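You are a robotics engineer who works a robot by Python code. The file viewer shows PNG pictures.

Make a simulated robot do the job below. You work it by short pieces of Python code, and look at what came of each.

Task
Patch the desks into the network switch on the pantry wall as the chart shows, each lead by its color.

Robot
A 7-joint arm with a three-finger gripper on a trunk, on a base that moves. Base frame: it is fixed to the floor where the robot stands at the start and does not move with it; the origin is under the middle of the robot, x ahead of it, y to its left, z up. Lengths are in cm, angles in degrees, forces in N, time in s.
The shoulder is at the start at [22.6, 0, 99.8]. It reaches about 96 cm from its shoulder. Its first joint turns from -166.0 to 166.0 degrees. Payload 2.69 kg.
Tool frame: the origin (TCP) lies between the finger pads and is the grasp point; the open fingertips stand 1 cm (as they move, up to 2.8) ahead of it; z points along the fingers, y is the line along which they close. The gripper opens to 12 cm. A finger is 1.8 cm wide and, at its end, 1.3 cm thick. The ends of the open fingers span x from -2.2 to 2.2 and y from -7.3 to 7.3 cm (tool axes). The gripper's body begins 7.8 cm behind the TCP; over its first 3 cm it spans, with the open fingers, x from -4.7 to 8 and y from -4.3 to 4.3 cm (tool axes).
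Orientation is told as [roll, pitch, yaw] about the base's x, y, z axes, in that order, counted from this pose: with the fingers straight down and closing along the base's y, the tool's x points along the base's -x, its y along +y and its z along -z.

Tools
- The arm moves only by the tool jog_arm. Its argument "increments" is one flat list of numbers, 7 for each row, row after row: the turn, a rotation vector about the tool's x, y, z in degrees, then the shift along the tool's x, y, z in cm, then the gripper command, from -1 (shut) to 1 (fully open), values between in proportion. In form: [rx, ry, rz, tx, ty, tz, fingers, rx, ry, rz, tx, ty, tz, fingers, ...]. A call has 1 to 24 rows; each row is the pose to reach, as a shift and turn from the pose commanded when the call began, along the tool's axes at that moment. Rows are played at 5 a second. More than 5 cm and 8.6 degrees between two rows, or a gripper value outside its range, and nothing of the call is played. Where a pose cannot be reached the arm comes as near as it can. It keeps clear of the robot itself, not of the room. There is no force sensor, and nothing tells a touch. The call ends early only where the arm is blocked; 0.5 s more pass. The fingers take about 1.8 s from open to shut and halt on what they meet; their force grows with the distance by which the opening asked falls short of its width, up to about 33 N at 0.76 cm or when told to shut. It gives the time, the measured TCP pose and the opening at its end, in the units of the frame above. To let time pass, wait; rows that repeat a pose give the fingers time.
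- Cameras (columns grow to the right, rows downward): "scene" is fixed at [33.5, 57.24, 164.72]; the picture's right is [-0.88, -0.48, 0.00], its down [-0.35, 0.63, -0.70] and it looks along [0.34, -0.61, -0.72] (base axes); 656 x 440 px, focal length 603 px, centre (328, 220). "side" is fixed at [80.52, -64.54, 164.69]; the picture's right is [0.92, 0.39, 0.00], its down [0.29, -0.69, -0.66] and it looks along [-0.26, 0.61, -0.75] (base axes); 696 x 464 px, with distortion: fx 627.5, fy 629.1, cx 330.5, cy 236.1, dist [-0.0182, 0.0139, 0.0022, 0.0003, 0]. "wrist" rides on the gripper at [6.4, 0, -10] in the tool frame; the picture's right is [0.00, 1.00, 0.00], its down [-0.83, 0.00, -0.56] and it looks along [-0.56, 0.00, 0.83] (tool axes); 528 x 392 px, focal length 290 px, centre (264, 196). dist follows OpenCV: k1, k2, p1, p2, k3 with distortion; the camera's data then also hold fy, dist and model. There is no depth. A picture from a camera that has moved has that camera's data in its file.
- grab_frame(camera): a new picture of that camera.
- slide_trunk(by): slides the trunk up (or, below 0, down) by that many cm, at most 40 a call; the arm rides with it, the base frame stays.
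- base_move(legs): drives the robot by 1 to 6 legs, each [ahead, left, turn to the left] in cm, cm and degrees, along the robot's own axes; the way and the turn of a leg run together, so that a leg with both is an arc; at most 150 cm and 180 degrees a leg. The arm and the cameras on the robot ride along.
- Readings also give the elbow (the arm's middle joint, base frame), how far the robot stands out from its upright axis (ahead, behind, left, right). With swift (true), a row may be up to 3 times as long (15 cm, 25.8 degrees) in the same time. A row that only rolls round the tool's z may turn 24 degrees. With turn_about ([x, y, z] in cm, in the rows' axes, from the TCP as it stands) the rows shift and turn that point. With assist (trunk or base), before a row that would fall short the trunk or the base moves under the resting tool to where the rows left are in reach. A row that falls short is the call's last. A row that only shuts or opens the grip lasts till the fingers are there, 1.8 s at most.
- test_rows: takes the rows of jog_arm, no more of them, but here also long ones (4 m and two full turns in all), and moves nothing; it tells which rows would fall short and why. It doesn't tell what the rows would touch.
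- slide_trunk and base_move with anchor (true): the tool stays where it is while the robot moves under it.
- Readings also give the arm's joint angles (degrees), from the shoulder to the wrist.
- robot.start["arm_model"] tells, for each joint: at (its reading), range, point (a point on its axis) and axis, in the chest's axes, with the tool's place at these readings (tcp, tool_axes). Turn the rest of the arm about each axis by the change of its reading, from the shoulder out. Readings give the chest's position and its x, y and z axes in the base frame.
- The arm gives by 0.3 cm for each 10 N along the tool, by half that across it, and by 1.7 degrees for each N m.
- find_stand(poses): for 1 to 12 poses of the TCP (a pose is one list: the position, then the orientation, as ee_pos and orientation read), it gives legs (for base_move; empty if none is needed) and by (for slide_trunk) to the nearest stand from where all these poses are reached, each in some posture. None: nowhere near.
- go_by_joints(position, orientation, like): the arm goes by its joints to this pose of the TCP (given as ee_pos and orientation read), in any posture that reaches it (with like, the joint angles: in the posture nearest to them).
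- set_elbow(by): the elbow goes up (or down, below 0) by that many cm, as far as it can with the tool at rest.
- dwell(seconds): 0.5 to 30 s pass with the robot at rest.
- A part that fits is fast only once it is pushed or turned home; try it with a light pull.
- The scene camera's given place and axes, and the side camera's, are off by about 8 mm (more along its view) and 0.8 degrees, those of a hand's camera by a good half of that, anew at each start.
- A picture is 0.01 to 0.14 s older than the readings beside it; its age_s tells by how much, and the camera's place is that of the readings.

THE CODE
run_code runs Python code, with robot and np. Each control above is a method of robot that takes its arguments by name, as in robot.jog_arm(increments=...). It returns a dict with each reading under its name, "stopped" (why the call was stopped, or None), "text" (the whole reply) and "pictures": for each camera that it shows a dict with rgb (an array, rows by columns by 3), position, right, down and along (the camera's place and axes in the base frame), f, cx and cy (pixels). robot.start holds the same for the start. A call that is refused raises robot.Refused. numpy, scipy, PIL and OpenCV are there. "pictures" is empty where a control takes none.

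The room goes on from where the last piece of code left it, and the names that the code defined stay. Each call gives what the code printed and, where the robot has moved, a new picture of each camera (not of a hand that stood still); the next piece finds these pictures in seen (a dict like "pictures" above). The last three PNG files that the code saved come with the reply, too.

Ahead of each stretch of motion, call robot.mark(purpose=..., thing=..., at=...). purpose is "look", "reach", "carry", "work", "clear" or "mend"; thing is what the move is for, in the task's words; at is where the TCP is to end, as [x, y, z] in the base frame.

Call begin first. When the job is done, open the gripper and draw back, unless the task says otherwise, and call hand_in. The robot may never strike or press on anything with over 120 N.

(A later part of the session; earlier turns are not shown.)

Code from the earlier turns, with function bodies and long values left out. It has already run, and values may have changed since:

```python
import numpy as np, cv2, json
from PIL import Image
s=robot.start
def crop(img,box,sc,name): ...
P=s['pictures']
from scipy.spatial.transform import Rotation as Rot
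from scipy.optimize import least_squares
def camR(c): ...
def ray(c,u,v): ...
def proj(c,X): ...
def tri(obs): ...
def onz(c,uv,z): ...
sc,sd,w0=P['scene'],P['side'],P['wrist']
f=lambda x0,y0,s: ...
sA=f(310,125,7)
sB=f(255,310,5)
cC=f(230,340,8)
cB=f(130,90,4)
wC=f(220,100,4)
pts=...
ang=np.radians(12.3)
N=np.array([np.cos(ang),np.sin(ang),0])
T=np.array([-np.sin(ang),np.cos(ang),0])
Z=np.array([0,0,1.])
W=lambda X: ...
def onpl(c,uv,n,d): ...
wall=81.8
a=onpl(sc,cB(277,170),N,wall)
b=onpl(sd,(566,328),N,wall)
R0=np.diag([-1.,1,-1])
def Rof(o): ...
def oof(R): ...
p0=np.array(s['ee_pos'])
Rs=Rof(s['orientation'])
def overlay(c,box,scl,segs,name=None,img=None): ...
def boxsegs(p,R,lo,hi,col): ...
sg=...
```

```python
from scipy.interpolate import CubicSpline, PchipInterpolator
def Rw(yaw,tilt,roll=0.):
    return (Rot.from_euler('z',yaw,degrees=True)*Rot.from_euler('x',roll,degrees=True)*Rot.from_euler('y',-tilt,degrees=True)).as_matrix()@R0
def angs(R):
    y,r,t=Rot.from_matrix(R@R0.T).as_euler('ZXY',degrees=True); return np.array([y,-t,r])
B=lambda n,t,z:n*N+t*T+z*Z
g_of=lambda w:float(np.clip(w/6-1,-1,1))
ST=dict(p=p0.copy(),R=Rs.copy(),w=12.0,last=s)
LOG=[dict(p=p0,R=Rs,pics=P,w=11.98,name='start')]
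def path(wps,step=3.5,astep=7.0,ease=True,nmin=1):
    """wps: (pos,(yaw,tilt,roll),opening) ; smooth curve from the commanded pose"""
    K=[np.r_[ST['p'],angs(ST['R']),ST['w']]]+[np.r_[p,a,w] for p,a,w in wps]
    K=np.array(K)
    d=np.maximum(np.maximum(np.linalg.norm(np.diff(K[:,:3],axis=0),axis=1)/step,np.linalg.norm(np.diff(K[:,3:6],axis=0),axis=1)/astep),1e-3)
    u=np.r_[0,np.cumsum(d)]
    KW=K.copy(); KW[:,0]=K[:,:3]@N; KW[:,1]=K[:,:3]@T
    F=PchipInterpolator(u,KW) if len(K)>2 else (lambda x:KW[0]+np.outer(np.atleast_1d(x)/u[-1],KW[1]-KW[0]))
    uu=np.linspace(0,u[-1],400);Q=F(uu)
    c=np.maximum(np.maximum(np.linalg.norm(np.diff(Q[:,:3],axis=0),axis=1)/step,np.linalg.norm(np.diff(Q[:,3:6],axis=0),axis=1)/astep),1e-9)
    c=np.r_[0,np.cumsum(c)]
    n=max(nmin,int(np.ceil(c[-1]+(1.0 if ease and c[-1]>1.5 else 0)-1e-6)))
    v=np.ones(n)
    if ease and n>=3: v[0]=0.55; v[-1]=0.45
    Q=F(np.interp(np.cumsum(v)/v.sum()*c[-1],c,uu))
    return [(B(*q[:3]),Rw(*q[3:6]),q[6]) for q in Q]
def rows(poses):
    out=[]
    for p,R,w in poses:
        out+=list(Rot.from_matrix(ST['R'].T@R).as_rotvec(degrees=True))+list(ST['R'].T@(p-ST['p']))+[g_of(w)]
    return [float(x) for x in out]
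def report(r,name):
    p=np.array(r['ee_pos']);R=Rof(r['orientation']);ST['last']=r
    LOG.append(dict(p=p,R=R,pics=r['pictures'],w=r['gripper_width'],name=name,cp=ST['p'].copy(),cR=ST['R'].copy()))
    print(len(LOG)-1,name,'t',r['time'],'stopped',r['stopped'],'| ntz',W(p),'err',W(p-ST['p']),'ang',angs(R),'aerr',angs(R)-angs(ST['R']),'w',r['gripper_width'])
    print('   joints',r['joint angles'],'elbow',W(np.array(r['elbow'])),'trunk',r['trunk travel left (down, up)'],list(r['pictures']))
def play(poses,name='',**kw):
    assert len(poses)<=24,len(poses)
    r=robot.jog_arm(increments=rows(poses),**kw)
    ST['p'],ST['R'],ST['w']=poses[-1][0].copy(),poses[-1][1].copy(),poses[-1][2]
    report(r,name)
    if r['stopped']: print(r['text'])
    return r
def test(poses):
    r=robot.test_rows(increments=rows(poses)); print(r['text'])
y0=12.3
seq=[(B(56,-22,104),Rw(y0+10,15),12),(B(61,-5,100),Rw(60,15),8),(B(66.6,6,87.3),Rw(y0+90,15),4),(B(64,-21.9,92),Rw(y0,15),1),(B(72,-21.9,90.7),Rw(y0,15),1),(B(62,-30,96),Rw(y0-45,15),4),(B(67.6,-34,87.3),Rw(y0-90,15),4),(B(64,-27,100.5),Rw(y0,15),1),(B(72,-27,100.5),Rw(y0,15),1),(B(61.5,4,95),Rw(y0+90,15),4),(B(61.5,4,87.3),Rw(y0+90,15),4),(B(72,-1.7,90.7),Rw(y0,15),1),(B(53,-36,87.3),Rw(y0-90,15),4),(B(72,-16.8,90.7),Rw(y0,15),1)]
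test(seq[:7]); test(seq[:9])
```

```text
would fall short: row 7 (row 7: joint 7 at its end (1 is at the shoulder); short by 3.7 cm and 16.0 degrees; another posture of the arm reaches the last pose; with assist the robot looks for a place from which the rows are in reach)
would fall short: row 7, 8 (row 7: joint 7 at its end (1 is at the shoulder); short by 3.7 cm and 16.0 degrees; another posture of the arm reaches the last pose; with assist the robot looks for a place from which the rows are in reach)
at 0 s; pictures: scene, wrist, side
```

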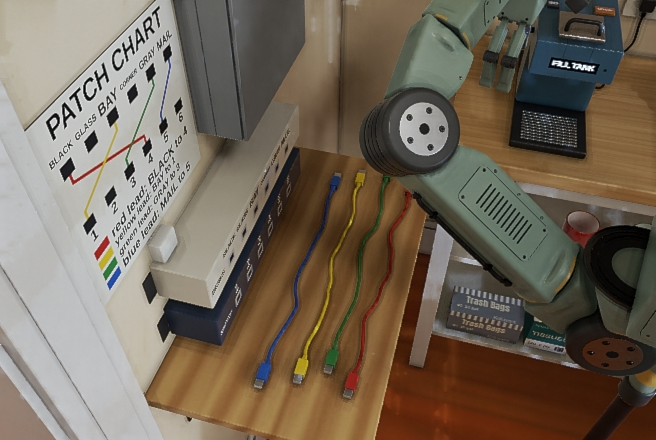

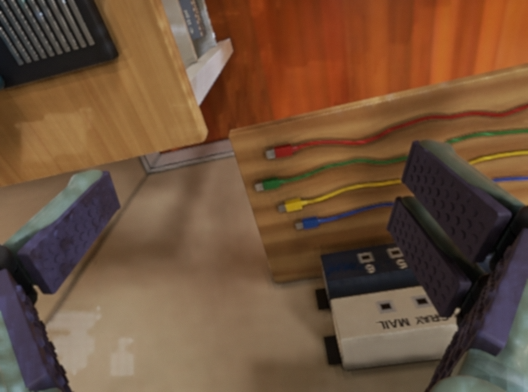

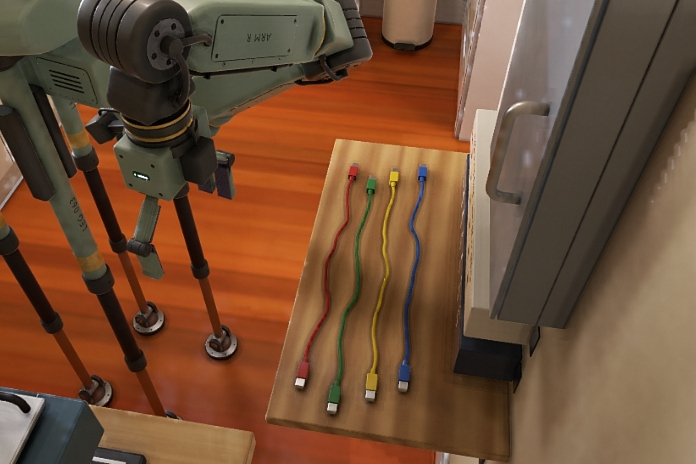

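```python
AM=s['arm_model']; q0=np.array(AM['at']); RG=np.array(AM['range'])
def fk(q,chest=None,full=False):
    chest=np.array(ST['last']['chest position']) if chest is None else chest
    Rm=np.eye(3);tm=np.zeros(3);pp=[];axs=[]
    for i in range(7):
        a=np.array(AM['axis'][i]);p=np.array(AM['point'][i])
        pp.append(Rm@p+tm+chest);axs.append(Rm@a)
        Ri=Rot.from_rotvec(a/np.linalg.norm(a)*np.radians(q[i]-q0[i])).as_matrix()
        tm=Rm@(p-Ri@p)+tm;Rm=Rm@Ri
    X=Rm@np.array(AM['tcp'])+tm+chest;R=Rm@np.array(AM['tool_axes']).T
    return (X,R,np.array(pp),np.array(axs)) if full else (X,R)
def ik(p,R,qi,fix=None,chest=None):
    def r(q):
        X,Rr=fk(q,chest); e=np.r_[X-p,Rot.from_matrix(R.T@Rr).as_rotvec(degrees=True)*0.3,0.002*(q-qi)]
        return e if fix is None else np.r_[e,q[fix[0]]-fix[1]]
    o=least_squares(r,qi); return o.x,np.linalg.norm(o.fun[:6])
print(fk(q0)[0])
for nm,(p,R,w) in dict(bL=seq[2],s5=seq[4],bR=seq[6],mail=seq[8],s1=seq[11],rR=seq[12],gR=(B(58,-39,87.3),Rw(y0-90,15),4),rL=(B(53.8,4,87.3),Rw(y0+90,15),4)).items():
    print(nm); q=q0.copy()
    for j3 in (70,55,40,20,0,-20,-40):
        q,e=ik(p,R,q,(2,j3)); pp=fk(q,full=True)[2]
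        print('  ',np.round(q),round(e,2),'elbow ntz',W(pp[3]),'OK' if np.all((q>RG[:,0])&(q<RG[:,1])) else 'x')
```

```text
[ 48.15 -28.12 114.4 ]
bL
   [-145.  222.   70.  112.  -32.   51.  126.] 0.0 elbow ntz [ 41.42 -20.76 125.77] x
   [-154.  211.   55.  112.  -15.   46.  112.] 0.0 elbow ntz [ 40.01 -15.18 129.36] x
   [-165.  206.   40.  112.   -2.   45.  101.] 0.0 elbow ntz [ 39.19 -10.97 130.98] x
   [-181.  202.   20.  112.   11.   45.   90.] 0.0 elbow ntz [ 38.54  -6.68 131.88] x
   [-198.  201.    0.  112.   21.   47.   82.] 0.0 elbow ntz [ 38.11  -3.06 132.11] x
   [-215.  202.  -20.  112.   30.   50.   74.] 0.0 elbow ntz [ 37.78   0.57 131.88] x
   [-232.  206.  -40.  112.   40.   54.   66.] 0.0 elbow ntz [ 37.54   4.9  130.98] x
s5
   [-42.  91.  70. 106.  99. 105. 107.] 0.0 elbow ntz [ 54.98  10.39 101.37] OK
   [-34.  75.  55. 106. 115. 123. 113.] 0.0 elbow ntz [55.99  5.52 92.04] x
   [-23.  64.  40. 106. 133. 135. 123.] 0.0 elbow ntz [55.44 -0.62 86.13] x
   [ -7.  56.  20. 106. 160. 144. 144.] 0.0 elbow ntz [53.55 -8.62 82.15] x
   [  9.  53.   0. 106. 189. 145. 167.] 0.0 elbow ntz [ 50.99 -16.04  81.01] x
   [ 26.  56. -20. 106. 216. 140. 188.] 0.0 elbow ntz [ 47.81 -23.22  82.15] x
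   [ 41.  64. -40. 106. 238. 128. 202.] 0.0 elbow ntz [ 43.76 -30.37  86.13] x
bR
   [-32.  85.  70.  99.  89.  96. 191.] 0.0 elbow ntz [57.1   4.37 97.55] x
   [-25.  71.  55.  99. 103. 111. 193.] 0.0 elbow ntz [56.62 -0.05 89.76] x
   [-15.  61.  40.  99. 116. 124. 198.] 0.0 elbow ntz [55.08 -5.31 84.73] x
   [ -1.  54.  20.  99. 135. 135. 209.] 0.0 elbow ntz [ 52.37 -12.16  81.25] x
   [ 15.  52.   0.  99. 158. 142. 224.] 0.0 elbow ntz [ 49.33 -18.58  80.25] x
   [ 30.  54. -20.  99. 185. 144. 245.] 0.0 elbow ntz [ 45.92 -24.81  81.25] x
   [ 45.  61. -40.  99. 214. 139. 267.] 0.0 elbow ntz [ 41.95 -31.03  84.73] x
mail
   [-35. 106.  70.  94.  87. 104. 107.] 0.0 elbow ntz [ 55.03   5.26 111.02] OK
   [-27.  91.  55.  94. 103. 121. 109.] 0.0 elbow ntz [ 57.69   1.46 102.49] x
   [-17.  80.  40.  94. 122. 135. 116.] 0.0 elbow ntz [58.15 -4.28 96.19] x
   [ -1.  72.  20.  94. 154. 147. 136.] 0.0 elbow ntz [ 56.48 -12.58  91.43] x
   [ 15.  69.   0.  94. 193. 148. 165.] 0.0 elbow ntz [ 53.21 -20.53  89.99] x
   [ 31.  72. -20.  94. 226. 141. 188.] 0.0 elbow ntz [ 48.7  -27.86  91.43] x
   [ 46.  80. -40.  94. 251. 126. 200.] 0.0 elbow ntz [ 42.97 -34.09  96.19] x
s1
   [-141.  214.   70.  112.  -49.   49.  223.] 0.01 elbow ntz [ 38.17 -19.19 128.72] x
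   [-151.  205.   55.  112.  -35.   42.  212.] 0.0 elbow ntz [ 36.99 -13.99 131.35] x
   [-162.  200.   40.  112.  -24.   39.  203.] 0.0 elbow ntz [ 36.39 -10.34 132.47] x
   [-179.  197.   20.  112.  -12.   37.  194.] 0.0 elbow ntz [ 35.95  -6.76 133.07] x
   [-196.  196.    0.  112.   -2.   36.  185.] 0.0 elbow ntz [ 35.7   -3.78 133.22] x
   [-214.  197.  -20.  112.    9.   37.  177.] 0.0 elbow ntz [ 35.54  -0.8  133.07] x
   [-230.  200.  -40.  112.   21.   38.  167.] 0.0 elbow ntz [ 35.48   2.8  132.47] x
rR
   [-31.  85.  70. 122.  87.  95. 168.] 0.0 elbow ntz [57.25  3.75 97.5 ] OK
   [-21.  65.  55. 122. 100. 117. 169.] 0.0 elbow ntz [55.75 -2.63 86.45] x
   [ -9.  54.  40. 122. 112. 132. 174.] 0.0 elbow ntz [52.55 -8.98 80.54] x
   [  9.  46.  20. 122. 129. 145. 186.] 0.0 elbow ntz [ 47.96 -16.04  77.01] x
   [ 27.  44.   0. 122. 153. 153. 206.] 0.0 elbow ntz [ 43.38 -22.04  76.07] x
   [ 45.  46. -20. 122. 187. 156. 235.] 0.0 elbow ntz [ 38.41 -27.74  77.01] x
   [ 62.  54. -40. 122. 223. 149. 266.] 0.0 elbow ntz [ 32.41 -33.64  80.54] x
gR
   [-27.  84.  70. 111.  90.  96. 175.] 0.0 elbow ntz [57.8   0.91 97.2 ] x
   [-18.  68.  55. 111. 103. 114. 177.] 0.0 elbow ntz [56.37 -4.32 87.95] x
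   [ -7.  57.  40. 111. 116. 128. 183.] 0.0 elbow ntz [53.53 -9.93 82.46] x
   [  9.  50.  20. 111. 135. 140. 194.] 0.0 elbow ntz [ 49.27 -16.65  78.93] x
   [ 26.  47.   0. 111. 158. 147. 212.] 0.0 elbow ntz [ 44.88 -22.59  77.95] x
   [ 43.  50. -20. 111. 187. 148. 236.] 0.0 elbow ntz [ 40.14 -28.25  78.93] x
   [ 59.  57. -40. 111. 218. 143. 260.] 0.0 elbow ntz [ 34.62 -33.98  82.46] x
rL
   [-131.  190.   70.  136.    8.   38.   91.] 0.0 elbow ntz [ 28.7   -9.89 134.89] x
   [-144.  187.   55.  136.   15.   39.   85.] 0.0 elbow ntz [ 28.39  -7.37 135.22] x
   [-158.  185.   40.  136.   18.   40.   82.] 0.0 elbow ntz [ 28.25  -6.11 135.32] x
   [-178.  184.   20.  136.   21.   41.   79.] 0.0 elbow ntz [ 28.15  -5.05 135.36] x
   [-197.  184.    0.  136.   23.   41.   77.] 0.0 elbow ntz [ 28.08  -4.23 135.37] x
   [-217.  184.  -20.  136.   25.   42.   75.] 0.0 elbow ntz [ 28.01  -3.41 135.36] x
   [-236.  185.  -40.  136.   28.   42.   73.] 0.0 elbow ntz [ 27.94  -2.35 135.32] x
at 0 s; pictures: none, as the robot has not moved
```

```python
def ik_sw(p,R,qi,ez):
    def r(q):
        X,Rr,pp,_=fk(q,full=True); return np.r_[X-p,Rot.from_matrix(R.T@Rr).as_rotvec(degrees=True)*0.3,pp[3][2]-ez,0.002*(q-qi)]
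    o=least_squares(r,qi); return o.x,np.linalg.norm(o.fun[:7])
G=dict(bL=seq[2],s5=seq[4],bR=seq[6],mail=seq[8],s1=seq[11],rR=seq[12],gR=(B(58,-39,87.3),Rw(y0-90,15),4),rL=(B(53.8,4,87.3),Rw(y0+90,15),4),blk=(B(72,-1.7,100.5),Rw(y0,15),1))
for nm,(p,R,w) in G.items():
    print(nm)
    for ez in (100,110,118):
        q,e=ik_sw(p,R,np.array([-50,105,80,105,-90,-95,-80.]),ez); pp=fk(q,full=True)[2]
        print('  ',np.round(q),round(e,2),'elbow ntz',W(pp[3]),'wrist',W(pp[5]),'OK' if np.all((q>RG[:,0])&(q<RG[:,1])) else 'x')
print('counter corner',tri([(w0,(207,138)),(sd,(254,434))]))
print('tray corner',onz(w0,(117,56),90),onz(sc,(510,146),90),tri([(w0,(117,56)),(sc,(510,146))]))
print('machine top corner',tri([(sd,(88,402)),(sc,(537,40))]),tri([(sd,(104,430)),(sc,(529,72))]))
```

```text
bL
   [ -73.   89.   74.  113.  -85. -117. -138.] 0.0 elbow ntz [ 42.65  25.09 100.  ] wrist [ 66.6   -0.09 110.04] x
   [ -76.  106.   85.  113.  -97. -100. -138.] 0.0 elbow ntz [ 40.36  24.79 110.  ] wrist [ 66.6   -0.09 110.04] OK
   [ -76.  121.   95.  113. -107.  -85. -135.] 0.0 elbow ntz [ 38.82  21.66 118.  ] wrist [ 66.6   -0.09 110.04] OK
s5
   [ -41.   88.   68.  106.  -79. -108.  -72.] 0.0 elbow ntz [ 55.23   9.93 100.  ] wrist [ 65.91 -21.9  113.44] OK
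   [-46. 106.  81. 106. -93. -90. -73.] 0.0 elbow ntz [ 52.74  11.61 110.  ] wrist [ 65.91 -21.9  113.44] OK
   [ -47.  121.   92.  106. -105.  -75.  -71.] 0.0 elbow ntz [ 49.62  10.07 118.  ] wrist [ 65.91 -21.9  113.44] OK
bR
   [-34.  89.  74.  99. -95. -91.  12.] 0.0 elbow ntz [ 56.95   5.17 100.  ] wrist [ 67.6  -27.91 110.04] OK
   [ -36.  107.   89.   99. -110.  -74.   15.] 0.0 elbow ntz [ 55.12   6.04 110.  ] wrist [ 67.6  -27.91 110.04] OK
   [ -35.  122.  103.   99. -127.  -60.   23.] 0.0 elbow ntz [ 52.16   3.82 118.  ] wrist [ 67.6  -27.91 110.04] OK
mail
   [ -23.   87.   50.   94.  -70. -126.  -69.] 0.0 elbow ntz [ 58.07  -0.41 100.  ] wrist [ 65.91 -27.   123.24] x
   [ -34.  105.   68.   94.  -92. -106.  -73.] 0.0 elbow ntz [ 55.44   4.99 110.  ] wrist [ 65.91 -27.   123.24] OK
   [ -38.  120.   82.   94. -106.  -91.  -70.] 0.0 elbow ntz [ 51.53   5.77 118.  ] wrist [ 65.91 -27.   123.24] OK
s1
   [ -70.   88.   68.  112.  -85. -102.  -52.] 0.0 elbow ntz [ 44.23  23.94 100.  ] wrist [ 65.91  -1.7  113.44] OK
   [-75. 106.  79. 112. -97. -84. -52.] 0.0 elbow ntz [ 41.06  24.35 110.  ] wrist [ 65.91  -1.7  113.44] OK
   [ -77.  120.   89.  112. -108.  -70.  -49.] 0.0 elbow ntz [ 38.72  21.72 118.  ] wrist [ 65.91  -1.7  113.44] OK
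rR
   [-33.  89.  73. 122. -95. -91. -12.] 0.0 elbow ntz [ 57.11   4.6  100.  ] wrist [ 53.   -29.91 110.04] OK
   [ -36.  106.   82.  122. -105.  -74.   -9.] 0.0 elbow ntz [ 55.06   6.2  110.  ] wrist [ 53.   -29.91 110.04] OK
   [ -38.  121.   90.  122. -116.  -60.   -3.] 0.0 elbow ntz [ 51.68   5.35 118.  ] wrist [ 53.   -29.91 110.04] OK
gR
   [-28.  89.  74. 111. -93. -91.  -5.] 0.0 elbow ntz [ 57.73   1.84 100.  ] wrist [ 58.   -32.91 110.04] OK
   [ -31.  106.   85.  111. -106.  -73.   -2.] 0.0 elbow ntz [ 55.91   3.2  110.  ] wrist [ 58.   -32.91 110.04] OK
   [ -31.  121.   96.  111. -119.  -60.    4.] 0.0 elbow ntz [ 52.63   1.96 118.  ] wrist [ 58.   -32.91 110.04] OK
rL
   [ -83.   89.   70.  136.  -97. -118. -154.] 0.0 elbow ntz [ 36.94  28.29 100.  ] wrist [ 53.8   -2.09 110.04] x
   [ -89.  105.   76.  136. -103. -101. -151.] 0.0 elbow ntz [ 33.7   27.98 110.  ] wrist [ 53.8   -2.09 110.04] OK
   [ -92.  120.   81.  136. -109.  -87. -147.] 0.0 elbow ntz [ 31.32  25.1  118.  ] wrist [ 53.8   -2.09 110.04] OK
blk
   [ -60.   87.   50.  104.  -83. -121.  -50.] 0.0 elbow ntz [ 48.61  19.95 100.  ] wrist [ 65.91  -1.7  123.24] x
   [ -71.  104.   65.  104.  -99. -100.  -50.] 0.0 elbow ntz [ 43.02  22.98 110.  ] wrist [ 65.91  -1.7  123.24] OK
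   [ -76.  119.   75.  104. -111.  -85.  -46.] 0.0 elbow ntz [ 38.8   21.67 118.  ] wrist [ 65.91  -1.7  123.24] OK
counter corner (array([ 57.82, -36.38,  85.66]), [0.12, 0.12])
tray corner [ 46.72 -44.14  90.  ] [ 47.03 -41.19  90.  ] (array([ 47.44, -45.75,  86.51]), [0.21, 0.21])
machine top corner (array([ 48.35, -48.16, 109.04]), [0.02, 0.02]) (array([ 48.14, -48.13, 102.5 ]), [0.1, 0.1])
at 0 s; pictures: none, as the robot has not moved
```

```python
def swing(qa,qb,show=True):
    Xa=fk(qa)[0];Xb=fk(qb)[0];dev=[]
    for u in np.linspace(0,1,11):
        X,R,pp,_=fk(qa+(qb-qa)*u,full=True)
        v=Xb-Xa;k=np.clip((X-Xa)@v/(v@v),0,1);dev.append(np.linalg.norm(X-Xa-k*v))
        if show: print('   ',round(u,1),'tcp xyz',X,'ntz',W(X),'wrist',W(pp[5]),'dev',round(dev[-1],1))
    return max(dev)
for (n,t,z,yaw,tilt) in [(54,-18,106,y0+10,15),(52,-14,112,y0+10,20),(55,-5,112,y0+20,15),(50,-10,120,y0,30)]:
    q,e=ik_sw(B(n,t,z),Rw(yaw,tilt),np.array([-50,105,80,105,-90,-95,-80.]),118)
    print((n,t,z),np.round(q),e); print(swing(q0,q))
```

```text
(54, -18, 106) [ -58.  117.   52.  121. -119. -106.  -97.] 0.0005191504329379639
    0.0 tcp xyz [ 48.15 -28.12 114.4 ] ntz [ 41.05 -37.73 114.4 ] wrist [ 41.05 -37.73 137.94] dev 0.0
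    0.1 tcp xyz [ 41.25 -32.99 115.95] ntz [ 33.28 -41.02 115.95] wrist [ 42.41 -36.05 137.07] dev 8.6
    0.2 tcp xyz [ 36.16 -36.89 121.92] ntz [ 27.47 -43.74 121.92] wrist [ 43.63 -34.29 136.19] dev 16.6
    0.3 tcp xyz [ 35.58 -39.61 130.24] ntz [ 26.32 -46.28 130.24] wrist [ 44.71 -32.47 135.3 ] dev 23.3
    0.4 tcp xyz [ 40.42 -40.9  137.65] ntz [ 30.78 -48.57 137.65] wrist [ 45.63 -30.6  134.39] dev 27.6
    0.5 tcp xyz [ 49.37 -40.36 141.  ] ntz [ 39.64 -49.95 141.  ] wrist [ 46.41 -28.69 133.48] dev 29.3
    0.6 tcp xyz [ 59.32 -37.56 138.57] ntz [ 49.95 -49.33 138.57] wrist [ 47.03 -26.76 132.55] dev 28.2
    0.7 tcp xyz [ 66.64 -32.31 130.87] ntz [ 58.23 -45.76 130.87] wrist [ 47.5  -24.82 131.62] dev 25.1
    0.8 tcp xyz [ 68.65 -24.81 120.51] ntz [ 61.79 -38.87 120.51] wrist [ 47.82 -22.88 130.67] dev 20.2
    0.9 tcp xyz [ 64.73 -15.75 111.14] ntz [ 59.89 -29.18 111.14] wrist [ 47.98 -20.96 129.71] dev 11.4
    1.0 tcp xyz [ 56.6   -6.08 106.  ] ntz [ 54. -18. 106.] wrist [ 48.   -19.06 128.74] dev 0.0
29.307683962483313
(52, -14, 112) [ -61.  116.   40.  120. -120. -116.  -96.] 0.000626008123571613
    0.0 tcp xyz [ 48.15 -28.12 114.4 ] ntz [ 41.05 -37.73 114.4 ] wrist [ 41.05 -37.73 137.94] dev 0.0
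    0.1 tcp xyz [ 40.93 -33.19 116.84] ntz [ 32.92 -41.15 116.84] wrist [ 42.31 -35.49 137.67] dev 9.2
    0.2 tcp xyz [ 35.63 -36.87 124.09] ntz [ 26.96 -43.61 124.09] wrist [ 43.35 -33.19 137.39] dev 18.1
    0.3 tcp xyz [ 35.05 -38.84 133.72] ntz [ 25.98 -45.42 133.72] wrist [ 44.16 -30.86 137.09] dev 25.7
    0.4 tcp xyz [ 39.98 -39.02 142.15] ntz [ 30.75 -46.64 142.15] wrist [ 44.76 -28.51 136.76] dev 30.9
    0.5 tcp xyz [ 48.87 -37.39 146.11] ntz [ 39.78 -46.94 146.11] wrist [ 45.15 -26.18 136.41] dev 33.0
    0.6 tcp xyz [ 58.46 -33.89 143.95] ntz [ 49.89 -45.57 143.95] wrist [ 45.32 -23.88 136.03] dev 31.8
    0.7 tcp xyz [ 65.15 -28.46 136.37] ntz [ 57.59 -41.68 136.37] wrist [ 45.28 -21.63 135.61] dev 27.7
    0.8 tcp xyz [ 66.46 -21.15 126.13] ntz [ 60.43 -34.82 126.13] wrist [ 45.06 -19.45 135.16] dev 20.7
    0.9 tcp xyz [ 62.05 -12.31 116.95] ntz [ 58.   -25.24 116.95] wrist [ 44.65 -17.37 134.66] dev 11.0
    1.0 tcp xyz [ 53.79  -2.6  112.  ] ntz [ 52. -14. 112.] wrist [ 44.07 -15.4  134.12] dev 0.0
33.04831969120996
(55, -5, 112) [ -78.  116.   43.  116. -122. -113.  -86.] 0.0006504336415202621
    0.0 tcp xyz [ 48.15 -28.12 114.4 ] ntz [ 41.05 -37.73 114.4 ] wrist [ 41.05 -37.73 137.94] dev 0.0
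    0.1 tcp xyz [ 42.19 -32.59 116.85] ntz [ 34.28 -40.83 116.85] wrist [ 43.56 -34.96 137.67] dev 7.8
    0.2 tcp xyz [ 38.5  -36.04 124.14] ntz [ 29.94 -43.41 124.14] wrist [ 45.69 -32.   137.4 ] dev 15.8
    0.3 tcp xyz [ 39.7  -37.59 133.85] ntz [ 30.78 -45.19 133.85] wrist [ 47.45 -28.9  137.12] dev 23.2
    0.4 tcp xyz [ 46.3  -36.53 142.34] ntz [ 37.45 -45.56 142.34] wrist [ 48.83 -25.7  136.83] dev 29.2
    0.5 tcp xyz [ 56.4  -32.54 146.28] ntz [ 48.17 -43.81 146.28] wrist [ 49.81 -22.45 136.53] dev 33.2
    0.6 tcp xyz [ 66.44 -25.95 144.04] ntz [ 59.38 -39.5  144.04] wrist [ 50.41 -19.2  136.21] dev 34.7
    0.7 tcp xyz [ 72.62 -17.66 136.37] ntz [ 67.19 -32.73 136.37] wrist [ 50.64 -16.   135.87] dev 31.8
    0.8 tcp xyz [ 72.48  -8.87 126.08] ntz [ 68.93 -24.11 126.08] wrist [ 50.51 -12.88 135.52] dev 24.2
    0.9 tcp xyz [ 65.83  -0.56 116.92] ntz [ 64.2  -14.57 116.92] wrist [ 50.05  -9.9  135.14] dev 13.0
    1.0 tcp xyz [ 54.8    6.83 112.  ] ntz [ 55.  -5. 112.] wrist [ 49.28  -7.08 134.74] dev 0.0
34.717386910502974
(50, -10, 120) [ -61.  115.   25.  116. -117. -125.  -83.] 0.0007288019089505697
    0.0 tcp xyz [ 48.15 -28.12 114.4 ] ntz [ 41.05 -37.73 114.4 ] wrist [ 41.05 -37.73 137.94] dev 0.0
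    0.1 tcp xyz [ 40.64 -33.47 117.99] ntz [ 32.58 -41.36 117.99] wrist [ 42.11 -34.85 138.5 ] dev 9.9
    0.2 tcp xyz [ 35.05 -36.8  126.76] ntz [ 26.41 -43.42 126.76] wrist [ 42.87 -31.9  139.02] dev 20.0
    0.3 tcp xyz [ 34.17 -37.63 137.93] ntz [ 25.37 -44.05 137.93] wrist [ 43.33 -28.91 139.48] dev 29.0
    0.4 tcp xyz [ 38.69 -36.21 147.7 ] ntz [ 30.09 -43.62 147.7 ] wrist [ 43.49 -25.92 139.88] dev 35.6
    0.5 tcp xyz [ 46.98 -33.12 152.74] ntz [ 38.84 -42.37 152.74] wrist [ 43.33 -22.96 140.2 ] dev 38.6
    0.6 tcp xyz [ 55.87 -28.85 151.5 ] ntz [ 48.45 -40.09 151.5 ] wrist [ 42.86 -20.07 140.44] dev 37.2
    0.7 tcp xyz [ 62.   -23.5  144.68] ntz [ 55.57 -36.17 144.68] wrist [ 42.11 -17.3  140.58] dev 31.6
    0.8 tcp xyz [ 63.11 -16.84 134.89] ntz [ 58.08 -29.9  134.89] wrist [ 41.07 -14.67 140.63] dev 22.5
    0.9 tcp xyz [ 58.89  -8.64 125.61] ntz [ 55.7  -20.99 125.61] wrist [ 39.77 -12.23 140.56] dev 11.3
    1.0 tcp xyz [ 50.98   0.88 120.  ] ntz [ 50. -10. 120.] wrist [ 38.23 -10.   140.39] dev 0.0
38.620858168665094
at 0 s; pictures: none, as the robot has not moved
```

```python
GP=np.array([[x,y,z] for x in(-2.2,2.2) for y in(-7.5,7.5) for z in(1,-3)]+[[x,y,z] for x in(-4.7,8) for y in(-4.3,4.3) for z in(-7.8,-13)])
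def clear(qa,qb):
    mn=-1e9;cm=1e9
    for u in np.linspace(0,1,31):
        X,R=fk(qa+(qb-qa)*u);Q=X+GP@R.T;n=Q@N;t=Q@T
        mn=max(mn,n.max())
        d=np.sqrt(np.maximum(0,t+56)**2+np.maximum(0,Q[:,2]-116)**2+np.maximum(0,n-38)**2);cm=min(cm,d.min())
    return round(mn,1),round(cm,1)
gp,gR=B(53,-20,103),Rw(y0+3,15)
qb,e=ik_sw(gp,gR,np.array([-50,105,80,105,-90,-95,-80.]),117);print(qb,e)
for u in (0.5,0.55,0.6):
    qm=q0+(qb-q0)*u
    print(u,np.round(qm),fk(qm)[0],oof(fk(qm)[1]),swing(q0,qm,0),swing(qm,qb,0),clear(q0,qm),clear(qm,qb))
qm=q0+(qb-q0)*0.6; qm[4]+=12; qm[6]+=0
print(np.round(qm),fk(qm)[0],oof(fk(qm)[1]),swing(q0,qm,0),swing(qm,qb,0),clear(q0,qm),clear(qm,qb))
```

```text
[ -55.35  115.41   54.32  125.63 -116.59 -101.93  -94.87] 0.0005002286086984111
0.5 [-34. 119.  55. 110. -33.   7.  -8.] [ 47.37 -41.31 138.63] [106.54   1.7  171.35] 13.715442451650336 15.836303563879197 (np.float64(49.8), np.float64(6.6)) (np.float64(66.5), np.float64(14.9))
0.55 [-36. 119.  55. 112. -41.  -4. -17.] [ 52.26 -40.6  138.11] [107.63 -17.61 177.59] 16.331342184698595 13.373121090135985 (np.float64(53.3), np.float64(6.6)) (np.float64(66.6), np.float64(14.9))
0.6 [-38. 118.  55. 113. -50. -15. -26.] [ 57.01 -39.28 136.14] [ 106.78  -36.78 -175.25] 19.031633139680054 10.945314982922074 (np.float64(55.9), np.float64(6.6)) (np.float64(66.5), np.float64(14.9))
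[-38. 118.  55. 113. -38. -15. -26.] [ 57.07 -38.93 137.37] [ 108.27  -25.32 -172.69] 17.85653829340188 11.890480973725682 (np.float64(56.1), np.float64(5.9)) (np.float64(67.7), np.float64(16.7))
at 0 s; pictures: none, as the robot has not moved
```

```python
qm=q0+(qb-q0)*0.6
Xm,Rm_=fk(qm); Rm_=Rot.from_matrix(Rm_).as_matrix()
robot.mark(purpose="reach",thing="blue lead",at=[float(v) for v in B(66.6,6.5,87)])
r=robot.go_by_joints(position=[float(v) for v in Xm],orientation=[float(v) for v in oof(Rm_)],like=[float(v) for v in qm])
ST['p'],ST['R']=Xm.copy(),Rm_.copy(); report(r,'mid')
qa=np.array(r['joint angles'])
print(swing(qa,qb,0),clear(qa,qb))
if r['stopped'] is None and np.abs(qa-qm).max()<15 and clear(qa,qb)[0]<68:
    r=robot.go_by_joints(position=[float(v) for v in gp],orientation=[float(v) for v in oof(gR)],like=[float(v) for v in qb])
    ST['p'],ST['R']=gp.copy(),gR.copy(); report(r,'view1')
```

```text
Traceback (most recent call last):
  File "code11", line 5, in <module>
    r=robot.go_by_joints(position=[float(v) for v in Xm],orientation=[float(v) for v in oof(Rm_)],like=[float(v) for v in qm])
Refused: it found no way there; nothing moved
at 0 s; pictures: scene, wrist, side
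```

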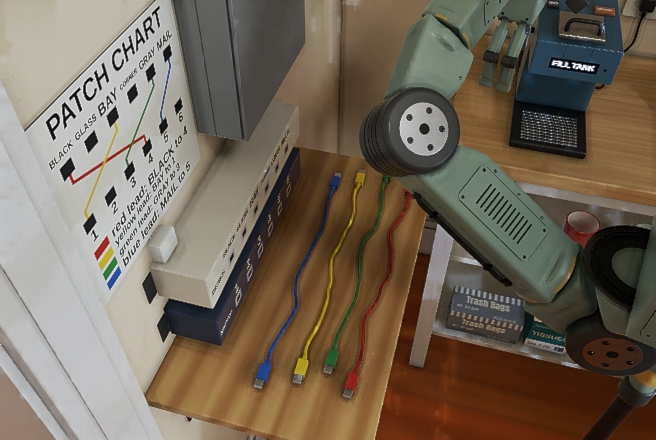

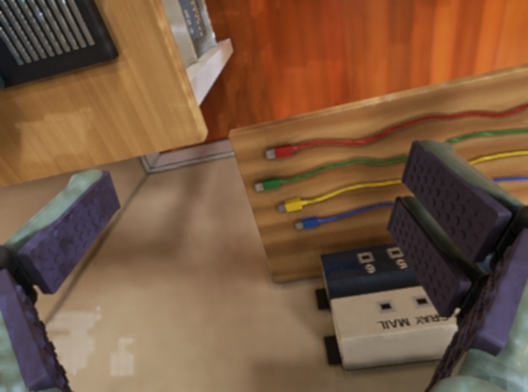

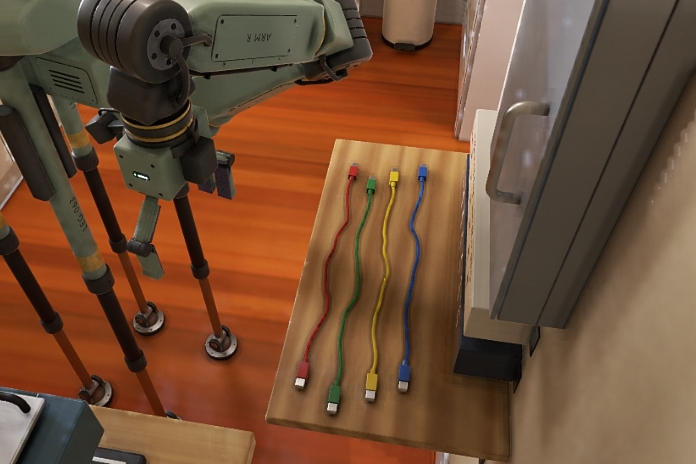

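```python
best=[]
for j1 in(-36,-45):
  for j5 in(-10,-25,-40):
    for j4 in (105,113,122):
        qm=np.array([j1,116,55,j4,j5,-12,-20.])
        print(qm,W(fk(qm)[0]),round(swing(q0,qm,0),1),round(swing(qm,qb,0),1),clear(q0,qm),clear(qm,qb))
```

```text
[-36. 116.  55. 105. -10. -12. -20.] [ 52.52 -48.01 144.  ] 15.5 13.3 (np.float64(60.2), np.float64(4.6)) (np.float64(71.7), np.float64(24.6))
[-36. 116.  55. 113. -10. -12. -20.] [ 45.65 -49.62 139.61] 14.8 14.5 (np.float64(54.5), np.float64(4.4)) (np.float64(69.5), np.float64(17.7))
[-36. 116.  55. 122. -10. -12. -20.] [ 38.08 -50.15 134.14] 13.6 15.8 (np.float64(48.5), np.float64(4.2)) (np.float64(67.3), np.float64(11.4))
[-36. 116.  55. 105. -25. -12. -20.] [ 52.89 -48.53 142.9 ] 16.9 12.3 (np.float64(60.8), np.float64(5.3)) (np.float64(70.8), np.float64(23.2))
[-36. 116.  55. 113. -25. -12. -20.] [ 46.02 -50.08 138.48] 16.2 13.3 (np.float64(55.0), np.float64(5.2)) (np.float64(68.5), np.float64(16.8))
[-36. 116.  55. 122. -25. -12. -20.] [ 38.47 -50.56 132.99] 14.9 14.4 (np.float64(48.9), np.float64(5.3)) (np.float64(66.2), np.float64(10.2))
[-36. 116.  55. 105. -40. -12. -20.] [ 52.93 -49.02 141.72] 18.3 11.3 (np.float64(61.3), np.float64(6.0)) (np.float64(69.6), np.float64(21.3))
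[-36. 116.  55. 113. -40. -12. -20.] [ 46.08 -50.49 137.28] 17.6 12.1 (np.float64(55.5), np.float64(6.1)) (np.float64(67.2), np.float64(15.8))
[-36. 116.  55. 122. -40. -12. -20.] [ 38.56 -50.87 131.76] 16.2 13.1 (np.float64(49.5), np.float64(6.4)) (np.float64(64.8), np.float64(8.4))
[-45. 116.  55. 105. -10. -12. -20.] [ 58.92 -42.73 144.  ] 15.1 12.1 (np.float64(65.6), np.float64(5.5)) (np.float64(74.1), np.float64(28.0))
[-45. 116.  55. 113. -10. -12. -20.] [ 52.38 -45.39 139.61] 14.4 13.1 (np.float64(60.1), np.float64(5.1)) (np.float64(71.6), np.float64(22.5))
[-45. 116.  55. 122. -10. -12. -20.] [ 44.99 -47.1  134.14] 13.8 14.4 (np.float64(53.8), np.float64(5.0)) (np.float64(69.1), np.float64(13.7))
[-45. 116.  55. 105. -25. -12. -20.] [ 59.36 -43.18 142.9 ] 16.5 11.1 (np.float64(65.8), np.float64(5.9)) (np.float64(73.4), np.float64(26.8))
[-45. 116.  55. 113. -25. -12. -20.] [ 52.82 -45.79 138.48] 15.9 12.0 (np.float64(60.3), np.float64(5.8)) (np.float64(70.7), np.float64(21.1))
[-45. 116.  55. 122. -25. -12. -20.] [ 45.44 -47.44 132.99] 15.3 13.1 (np.float64(53.9), np.float64(5.9)) (np.float64(68.1), np.float64(12.6))
[-45. 116.  55. 105. -40. -12. -20.] [ 59.48 -43.66 141.72] 18.0 10.4 (np.float64(66.4), np.float64(6.5)) (np.float64(72.4), np.float64(25.4))
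[-45. 116.  55. 113. -40. -12. -20.] [ 52.94 -46.18 137.28] 17.4 10.9 (np.float64(60.9), np.float64(6.6)) (np.float64(69.6), np.float64(20.0))
[-45. 116.  55. 122. -40. -12. -20.] [ 45.58 -47.74 131.76] 16.9 11.8 (np.float64(54.6), np.float64(6.8)) (np.float64(66.9), np.float64(11.9))
at 0 s; pictures: none, as the robot has not moved
```

```python
qm=np.array([-39,116,55,119,-24,-11,-20.])
Xm,Rm_=fk(qm); Rm_=Rot.from_matrix(Rm_).as_matrix()
print(Xm,oof(Rm_),swing(q0,qm,0),swing(qm,qb,0),clear(q0,qm),clear(qm,qb))
robot.mark(purpose="reach",thing="blue lead",at=[float(v) for v in B(66.6,6.5,87)])
r=robot.go_by_joints(position=[float(v) for v in Xm],orientation=[float(v) for v in oof(Rm_)],like=[float(v) for v in qm])
ST['p'],ST['R']=Xm.copy(),Rm_.copy(); report(r,'mid')
qa=np.array(r['joint angles'])
print(swing(qa,qb,0),clear(qa,qb))
if r['stopped'] is None and np.abs(qa-qm).max()<15 and clear(qa,qb)[0]<68.5:
    r=robot.go_by_joints(position=[float(v) for v in gp],orientation=[float(v) for v in oof(gR)],like=[float(v) for v in qb])
    ST['p'],ST['R']=gp.copy(),gR.copy(); report(r,'view1')
```

```text
[ 52.47 -39.2  134.86] [ 106.78   -5.93 -174.25] 15.328458861490116 13.812276728790573 (np.float64(52.4), np.float64(5.4)) (np.float64(67.6), np.float64(12.9))
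Traceback (most recent call last):
  File "code13", line 6, in <module>
    r=robot.go_by_joints(position=[float(v) for v in Xm],orientation=[float(v) for v in oof(Rm_)],like=[float(v) for v in qm])
Refused: it found no way there; nothing moved
at 0 s; pictures: scene, wrist, side
```

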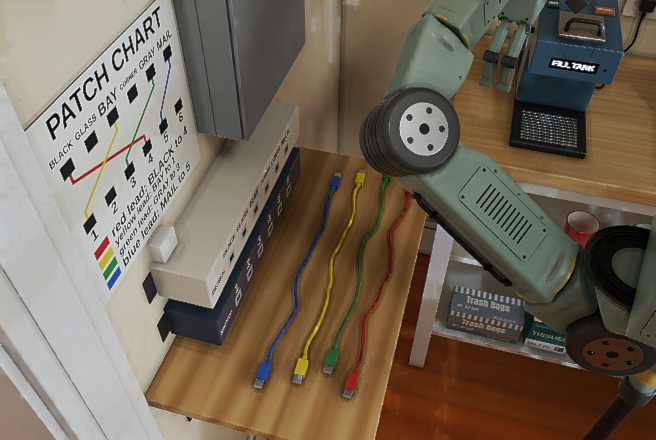

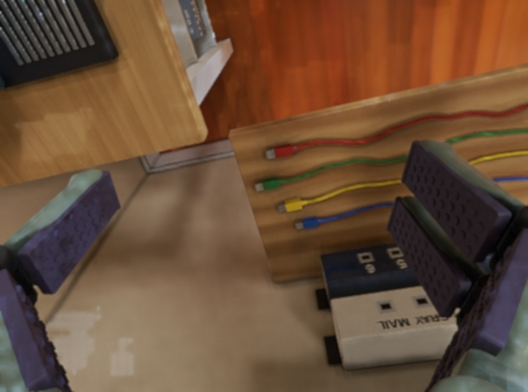

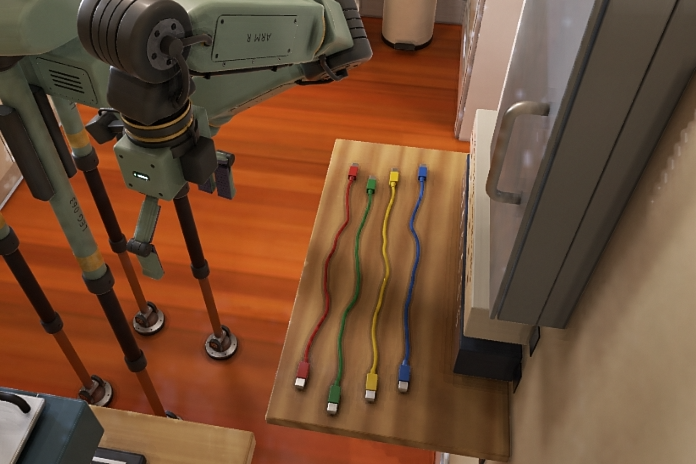

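```python
def jposes(qs,n):
    u=np.linspace(0,1,len(qs));F=PchipInterpolator(u,np.array(qs))
    out=[]
    for x in np.linspace(0,1,n+1)[1:]:
        X,R=fk(F(x)); out.append((X,Rot.from_matrix(R).as_matrix(),12))
    return out
tail=[(B(62,-30,96),Rw(y0-45,15),4),(B(67.6,-34,87.3),Rw(y0-90,15),4)]
print('linear');test(jposes([q0,qb],20)); test(jposes([q0,qb],20)+tail)
qm=np.array([-36,117,55,117,-24,0,-10.])
print('via');test(jposes([q0,qm,qb],20)); test(jposes([q0,qm,qb],20)+tail)
```

```text
linear
would fall short: row 11 (row 11: joint 2, 6 at its end (1 is at the shoulder); short by 3.8 cm and 256.0 degrees; another posture of the arm reaches the last pose; with assist the robot looks for a place from which the rows are in reach)
would fall short: row 11 (row 11: joint 2, 6 at its end (1 is at the shoulder); short by 3.8 cm and 256.0 degrees; another posture of the arm reaches the last pose; with assist the robot looks for a place from which the rows are in reach)
via
would fall short: row 11 (row 11: joint 2, 6 at its end (1 is at the shoulder); short by 3.7 cm and 244.0 degrees; another posture of the arm reaches the last pose; with assist the robot looks for a place from which the rows are in reach)
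would fall short: row 11 (row 11: joint 2, 6 at its end (1 is at the shoulder); short by 3.7 cm and 244.0 degrees; another posture of the arm reaches the last pose; with assist the robot looks for a place from which the rows are in reach)
at 0 s; pictures: scene, wrist, side
```

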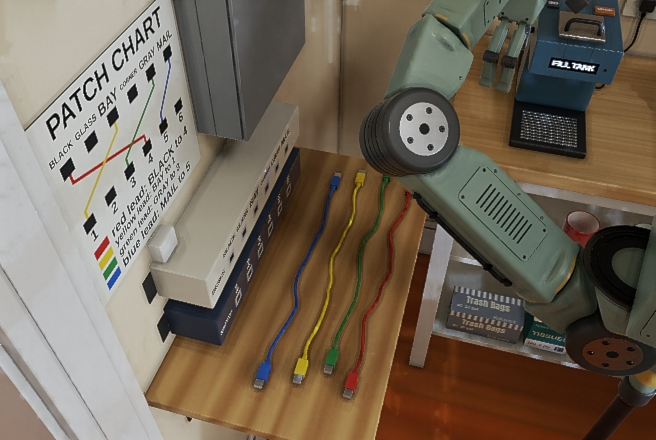

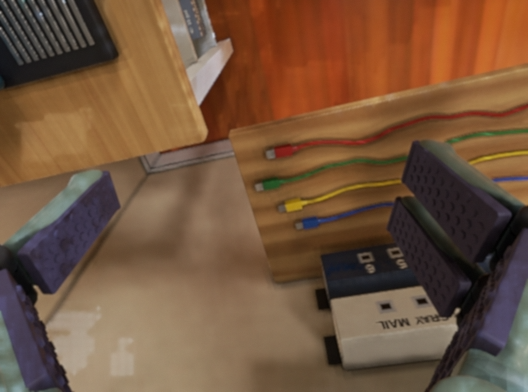

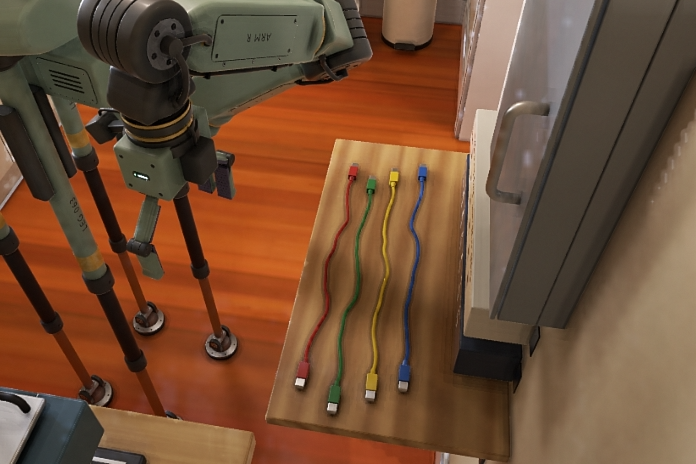

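```python
def rows(poses):
    out=[];prev=np.zeros(3)
    for p,R,w in poses:
        v=Rot.from_matrix(ST['R'].T@R).as_rotvec(degrees=True);a=np.linalg.norm(v)
        if a>1e-6:
            v2=v/a*(a-360)
            if np.linalg.norm(v2-prev)<np.linalg.norm(v-prev): v=v2
        prev=v
        out+=list(v)+list(ST['R'].T@(p-ST['p']))+[g_of(w)]
    return [float(x) for x in out]
qR,e=ik_sw(B(64,-34,90),Rw(y0-90,15),np.array([-50,105,80,105,-90,-95,-80.]),115)
qR,e=ik_sw(B(67.6,-34,87.3),Rw(y0-90,15),qR,115)
for qm in (np.array([-36,117,55,117,-24,0,-10.]),np.array([-36,112,60,117,-10,0,0.])):
    ps=jposes([q0,qm,qR],24); print(np.round(np.linalg.norm(np.array(rows(ps)).reshape(-1,7)[:,:3],axis=1)))
    test(ps)
```

```text
[ 15.  31.  47.  63.  79.  95. 110. 124. 138. 151. 162. 173. 183. 194. 205. 216. 228. 239. 250. 260. 268. 275. 279. 281.]
every row is in reach
[ 15.  29.  44.  59.  74.  89. 104. 117. 130. 143. 154. 165. 175. 185. 197. 208. 220. 231. 243. 253. 262. 271. 277. 281.]
every row is in reach
at 0 s; pictures: scene, wrist, side
```

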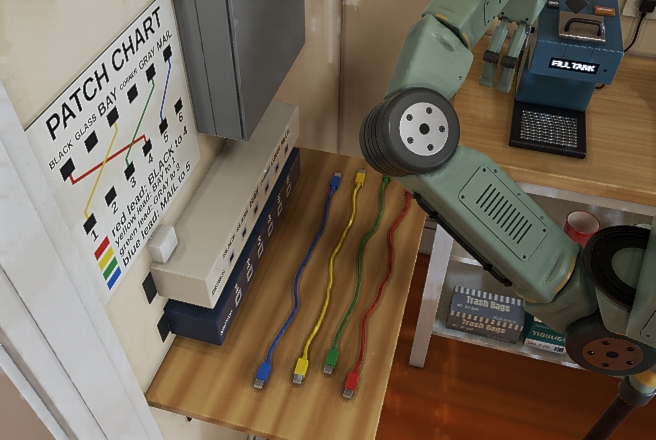

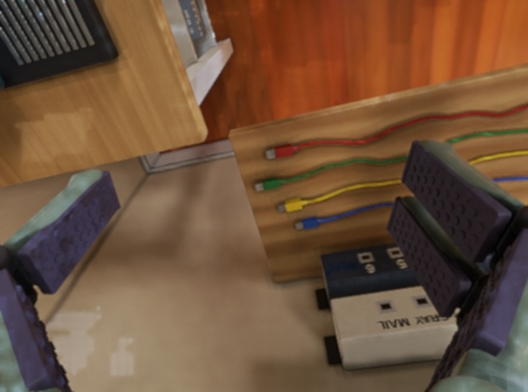

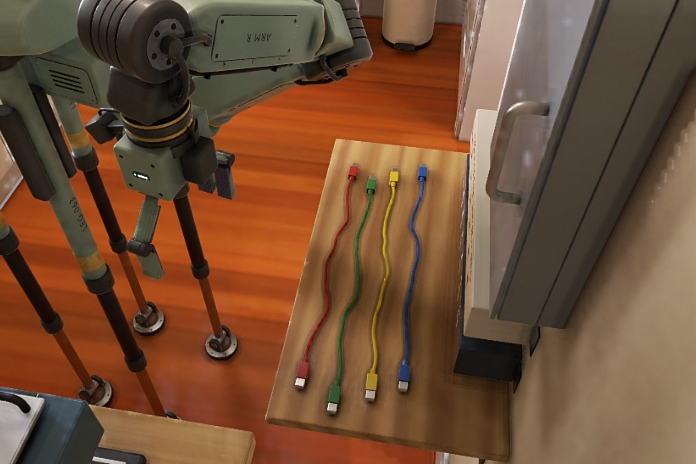

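```python
def jpath(qs,us):
    F=PchipInterpolator(us,np.array(qs));uu=np.linspace(0,1,300)
    PP=[fk(F(x)) for x in uu]
    c=[0]
    for (a,Ra),(b,Rb) in zip(PP[:-1],PP[1:]): c.append(c[-1]+max(np.linalg.norm(a-b)/4.5,np.degrees(Rot.from_matrix(Ra.T@Rb).magnitude())/8.2))
    mn=-1e9;cm=1e9
    for X,R in PP:
        Q=X+GP@R.T;n=Q@N;t=Q@T;mn=max(mn,n.max())
        cm=min(cm,np.sqrt(np.maximum(0,t+57)**2+np.maximum(0,Q[:,2]-116)**2+np.maximum(0,n-38)**2).min())
    return F,uu,np.array(c),mn,cm
for qm in ([-40,116,55,120,-22,0,-8.],[-42,116,55,123,-35,0,-8.],[-42,114,55,126,-45,0,0.]):
    F,uu,c,mn,cm=jpath([q0,np.array(qm),qb],[0,.53,1]);print(qm,c[-1],np.interp(.53,uu,c),mn,cm)
```

```text
[-40, 116, 55, 120, -22, 0, -8.0] 44.968221218580354 21.584432199049147 67.66996079486641 6.8063597976615045
[-42, 116, 55, 123, -35, 0, -8.0] 44.904142817237485 22.42898041493367 66.26730723752506 8.717655144224821
[-42, 114, 55, 126, -45, 0, 0.0] 45.16560744461442 22.63056160722144 64.7312657853506 8.874676678159668
at 0 s; pictures: none, as the robot has not moved
```

```python
F,uu,c,mn,cm=jpath([q0,np.array([-39,114,55,126,-25,0,-2.]),qb],[0,.53,1]);print(c[-1],np.interp(.53,uu,c),mn,cm)
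def cposes(cs):
    out=[]
    for x in cs:
        X,R=fk(F(np.interp(x,c,uu))); out.append((X,Rot.from_matrix(R).as_matrix(),12))
    return out
c1=np.cumsum([0.6]+[1.0]*22+[0.7])
ps=cposes(c1); print(np.round(F(np.interp(c1[-1],c,uu))),np.linalg.norm(rows(ps)[-7:-4]))
test(ps)
robot.mark(purpose="reach",thing="blue lead",at=[float(v) for v in B(66.6,6.5,87)])
if mn<67.5 and cm>6:
    r=play(ps,'swing1')
    qa=np.array(r['joint angles'])
    n2=int(np.ceil(c[-1]-c1[-1]+0.9)); v=np.ones(n2);v[0]=.65;v[-1]=.45
    ps2=cposes(c1[-1]+np.cumsum(v)/v.sum()*(c[-1]-c1[-1])); ps2[-1]=(gp,gR,12); print(n2)
    if r['stopped'] is None and qa[5]<-3 and abs(qa[4]+30)<30:
        test(ps2); r=play(ps2,'view1')
```

```text
44.932064355514534 20.915891531933205 66.6287900975924 7.893162941204325
[-41. 114.  55. 126. -33. -10. -10.] 185.07493509220956
every row is in reach
1 swing1 t 5.2 stopped None | ntz [ 39.1  -48.55 129.83] err [-0.17  0.03 -0.13] ang [-17.86 159.27  77.2 ] aerr [-0.38 -0.26 -0.13] w 11.98
   joints [-44.5, 118.0, 56.2, 126.6, -3.4, -8.5, -42.6] elbow [ 49.52   9.1  118.57] trunk [-57.5, 3.8] []
23
every row is in reach
2 view1 t 10.2 stopped None | ntz [ 52.99 -19.83 103.09] err [-0.01  0.17  0.09] ang [15.57 15.3  -0.1 ] aerr [ 0.27  0.3  -0.1 ] w 11.98
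   joints [-54.5, 113.4, 53.7, 126.3, -115.4, -103.7, -96.1] elbow [ 47.9   14.89 115.89] trunk [-57.5, 3.8] []
at 10 s; pictures: scene, wrist, side
```

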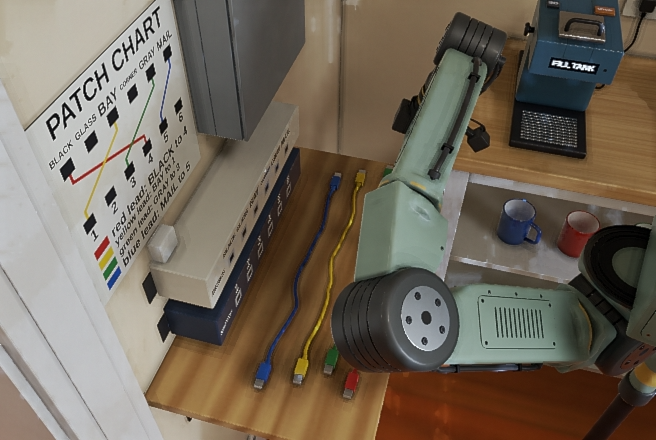

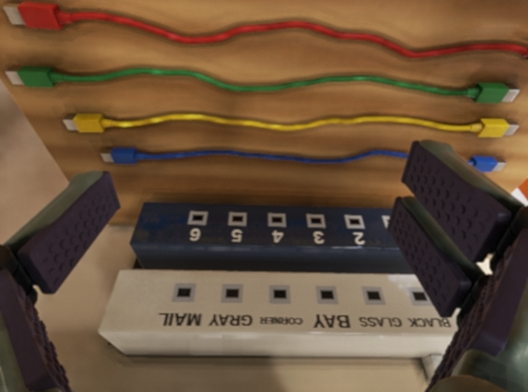

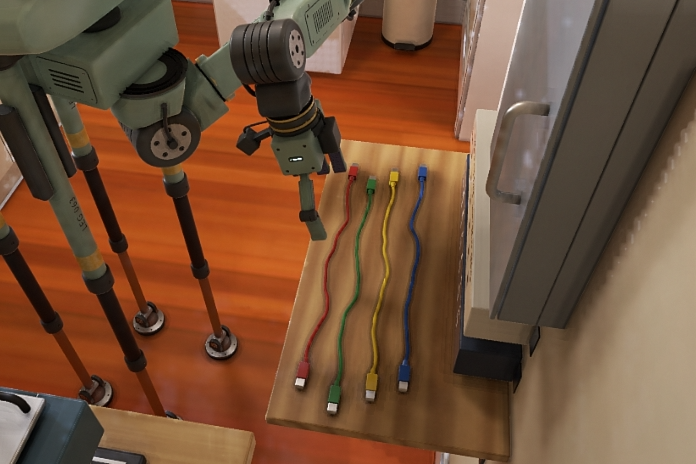

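```python
def grab(cam,n=4):
    ims=[];
    for i in range(n):
        r=robot.grab_frame(camera=cam); c=r['pictures'][cam]; ims.append(c['rgb'].astype(float))
    c=dict(c); c['rgb']=np.clip(np.mean(ims,0)+.5,0,255).astype(np.uint8); return c,r
V={}
def snap(name,fixed=True):
    c,r=grab('wrist')
    d=dict(c=c,p=np.array(r['ee_pos']) if 'ee_pos' in r else LOG[-1]['p'],R=Rof(r['orientation']) if 'orientation' in r else LOG[-1]['R'],w=r.get('gripper_width',LOG[-1]['w']))
    if fixed: d['scene']=grab('scene',2)[0]; d['side']=grab('side',2)[0]
    V[name]=d; return d,r
V['v0']=dict(c=w0,p=p0,R=Rs,w=11.98,scene=sc,side=sd)
d,r=snap('v1'); print(r['text']); print({k:v for k,v in d['c'].items() if k!='rgb'})
for k in V:
    d=V[k]; print(d['R'].T@(d['c']['position']-d['p'])); print(np.round(d['R'].T@camR(d['c']),4).tolist())
crop(d['c']['rgb'],(90,190,470,370),4,'a.png')
crop(d['c']['rgb'],(0,0,160,180),7,'b.png')
crop(d['c']['rgb'],(400,30,528,190),8,'c.png')
```

```text
taken
{'position': array([ 47.43, -10.6 , 111.  ]), 'right': array([-0.27,  0.96, -0.  ]), 'down': array([0.63, 0.18, 0.76]), 'along': array([ 0.73,  0.2 , -0.65]), 'f': 290.3, 'cx': 264.0, 'cy': 196.0, 'age_s': 0.029}
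[ 6.43  0.03 -9.97]
[[0.0066, -0.8308, -0.5565], [1.0, 0.007, 0.0015], [0.0027, -0.5565, 0.8308]]
[ 6.53 -0.13 -9.99]
[[0.0048, -0.831, -0.5562], [1.0, 0.0043, 0.0021], [0.0006, -0.5563, 0.831]]
at 10 s; pictures: a.png, b.png, c.png
```

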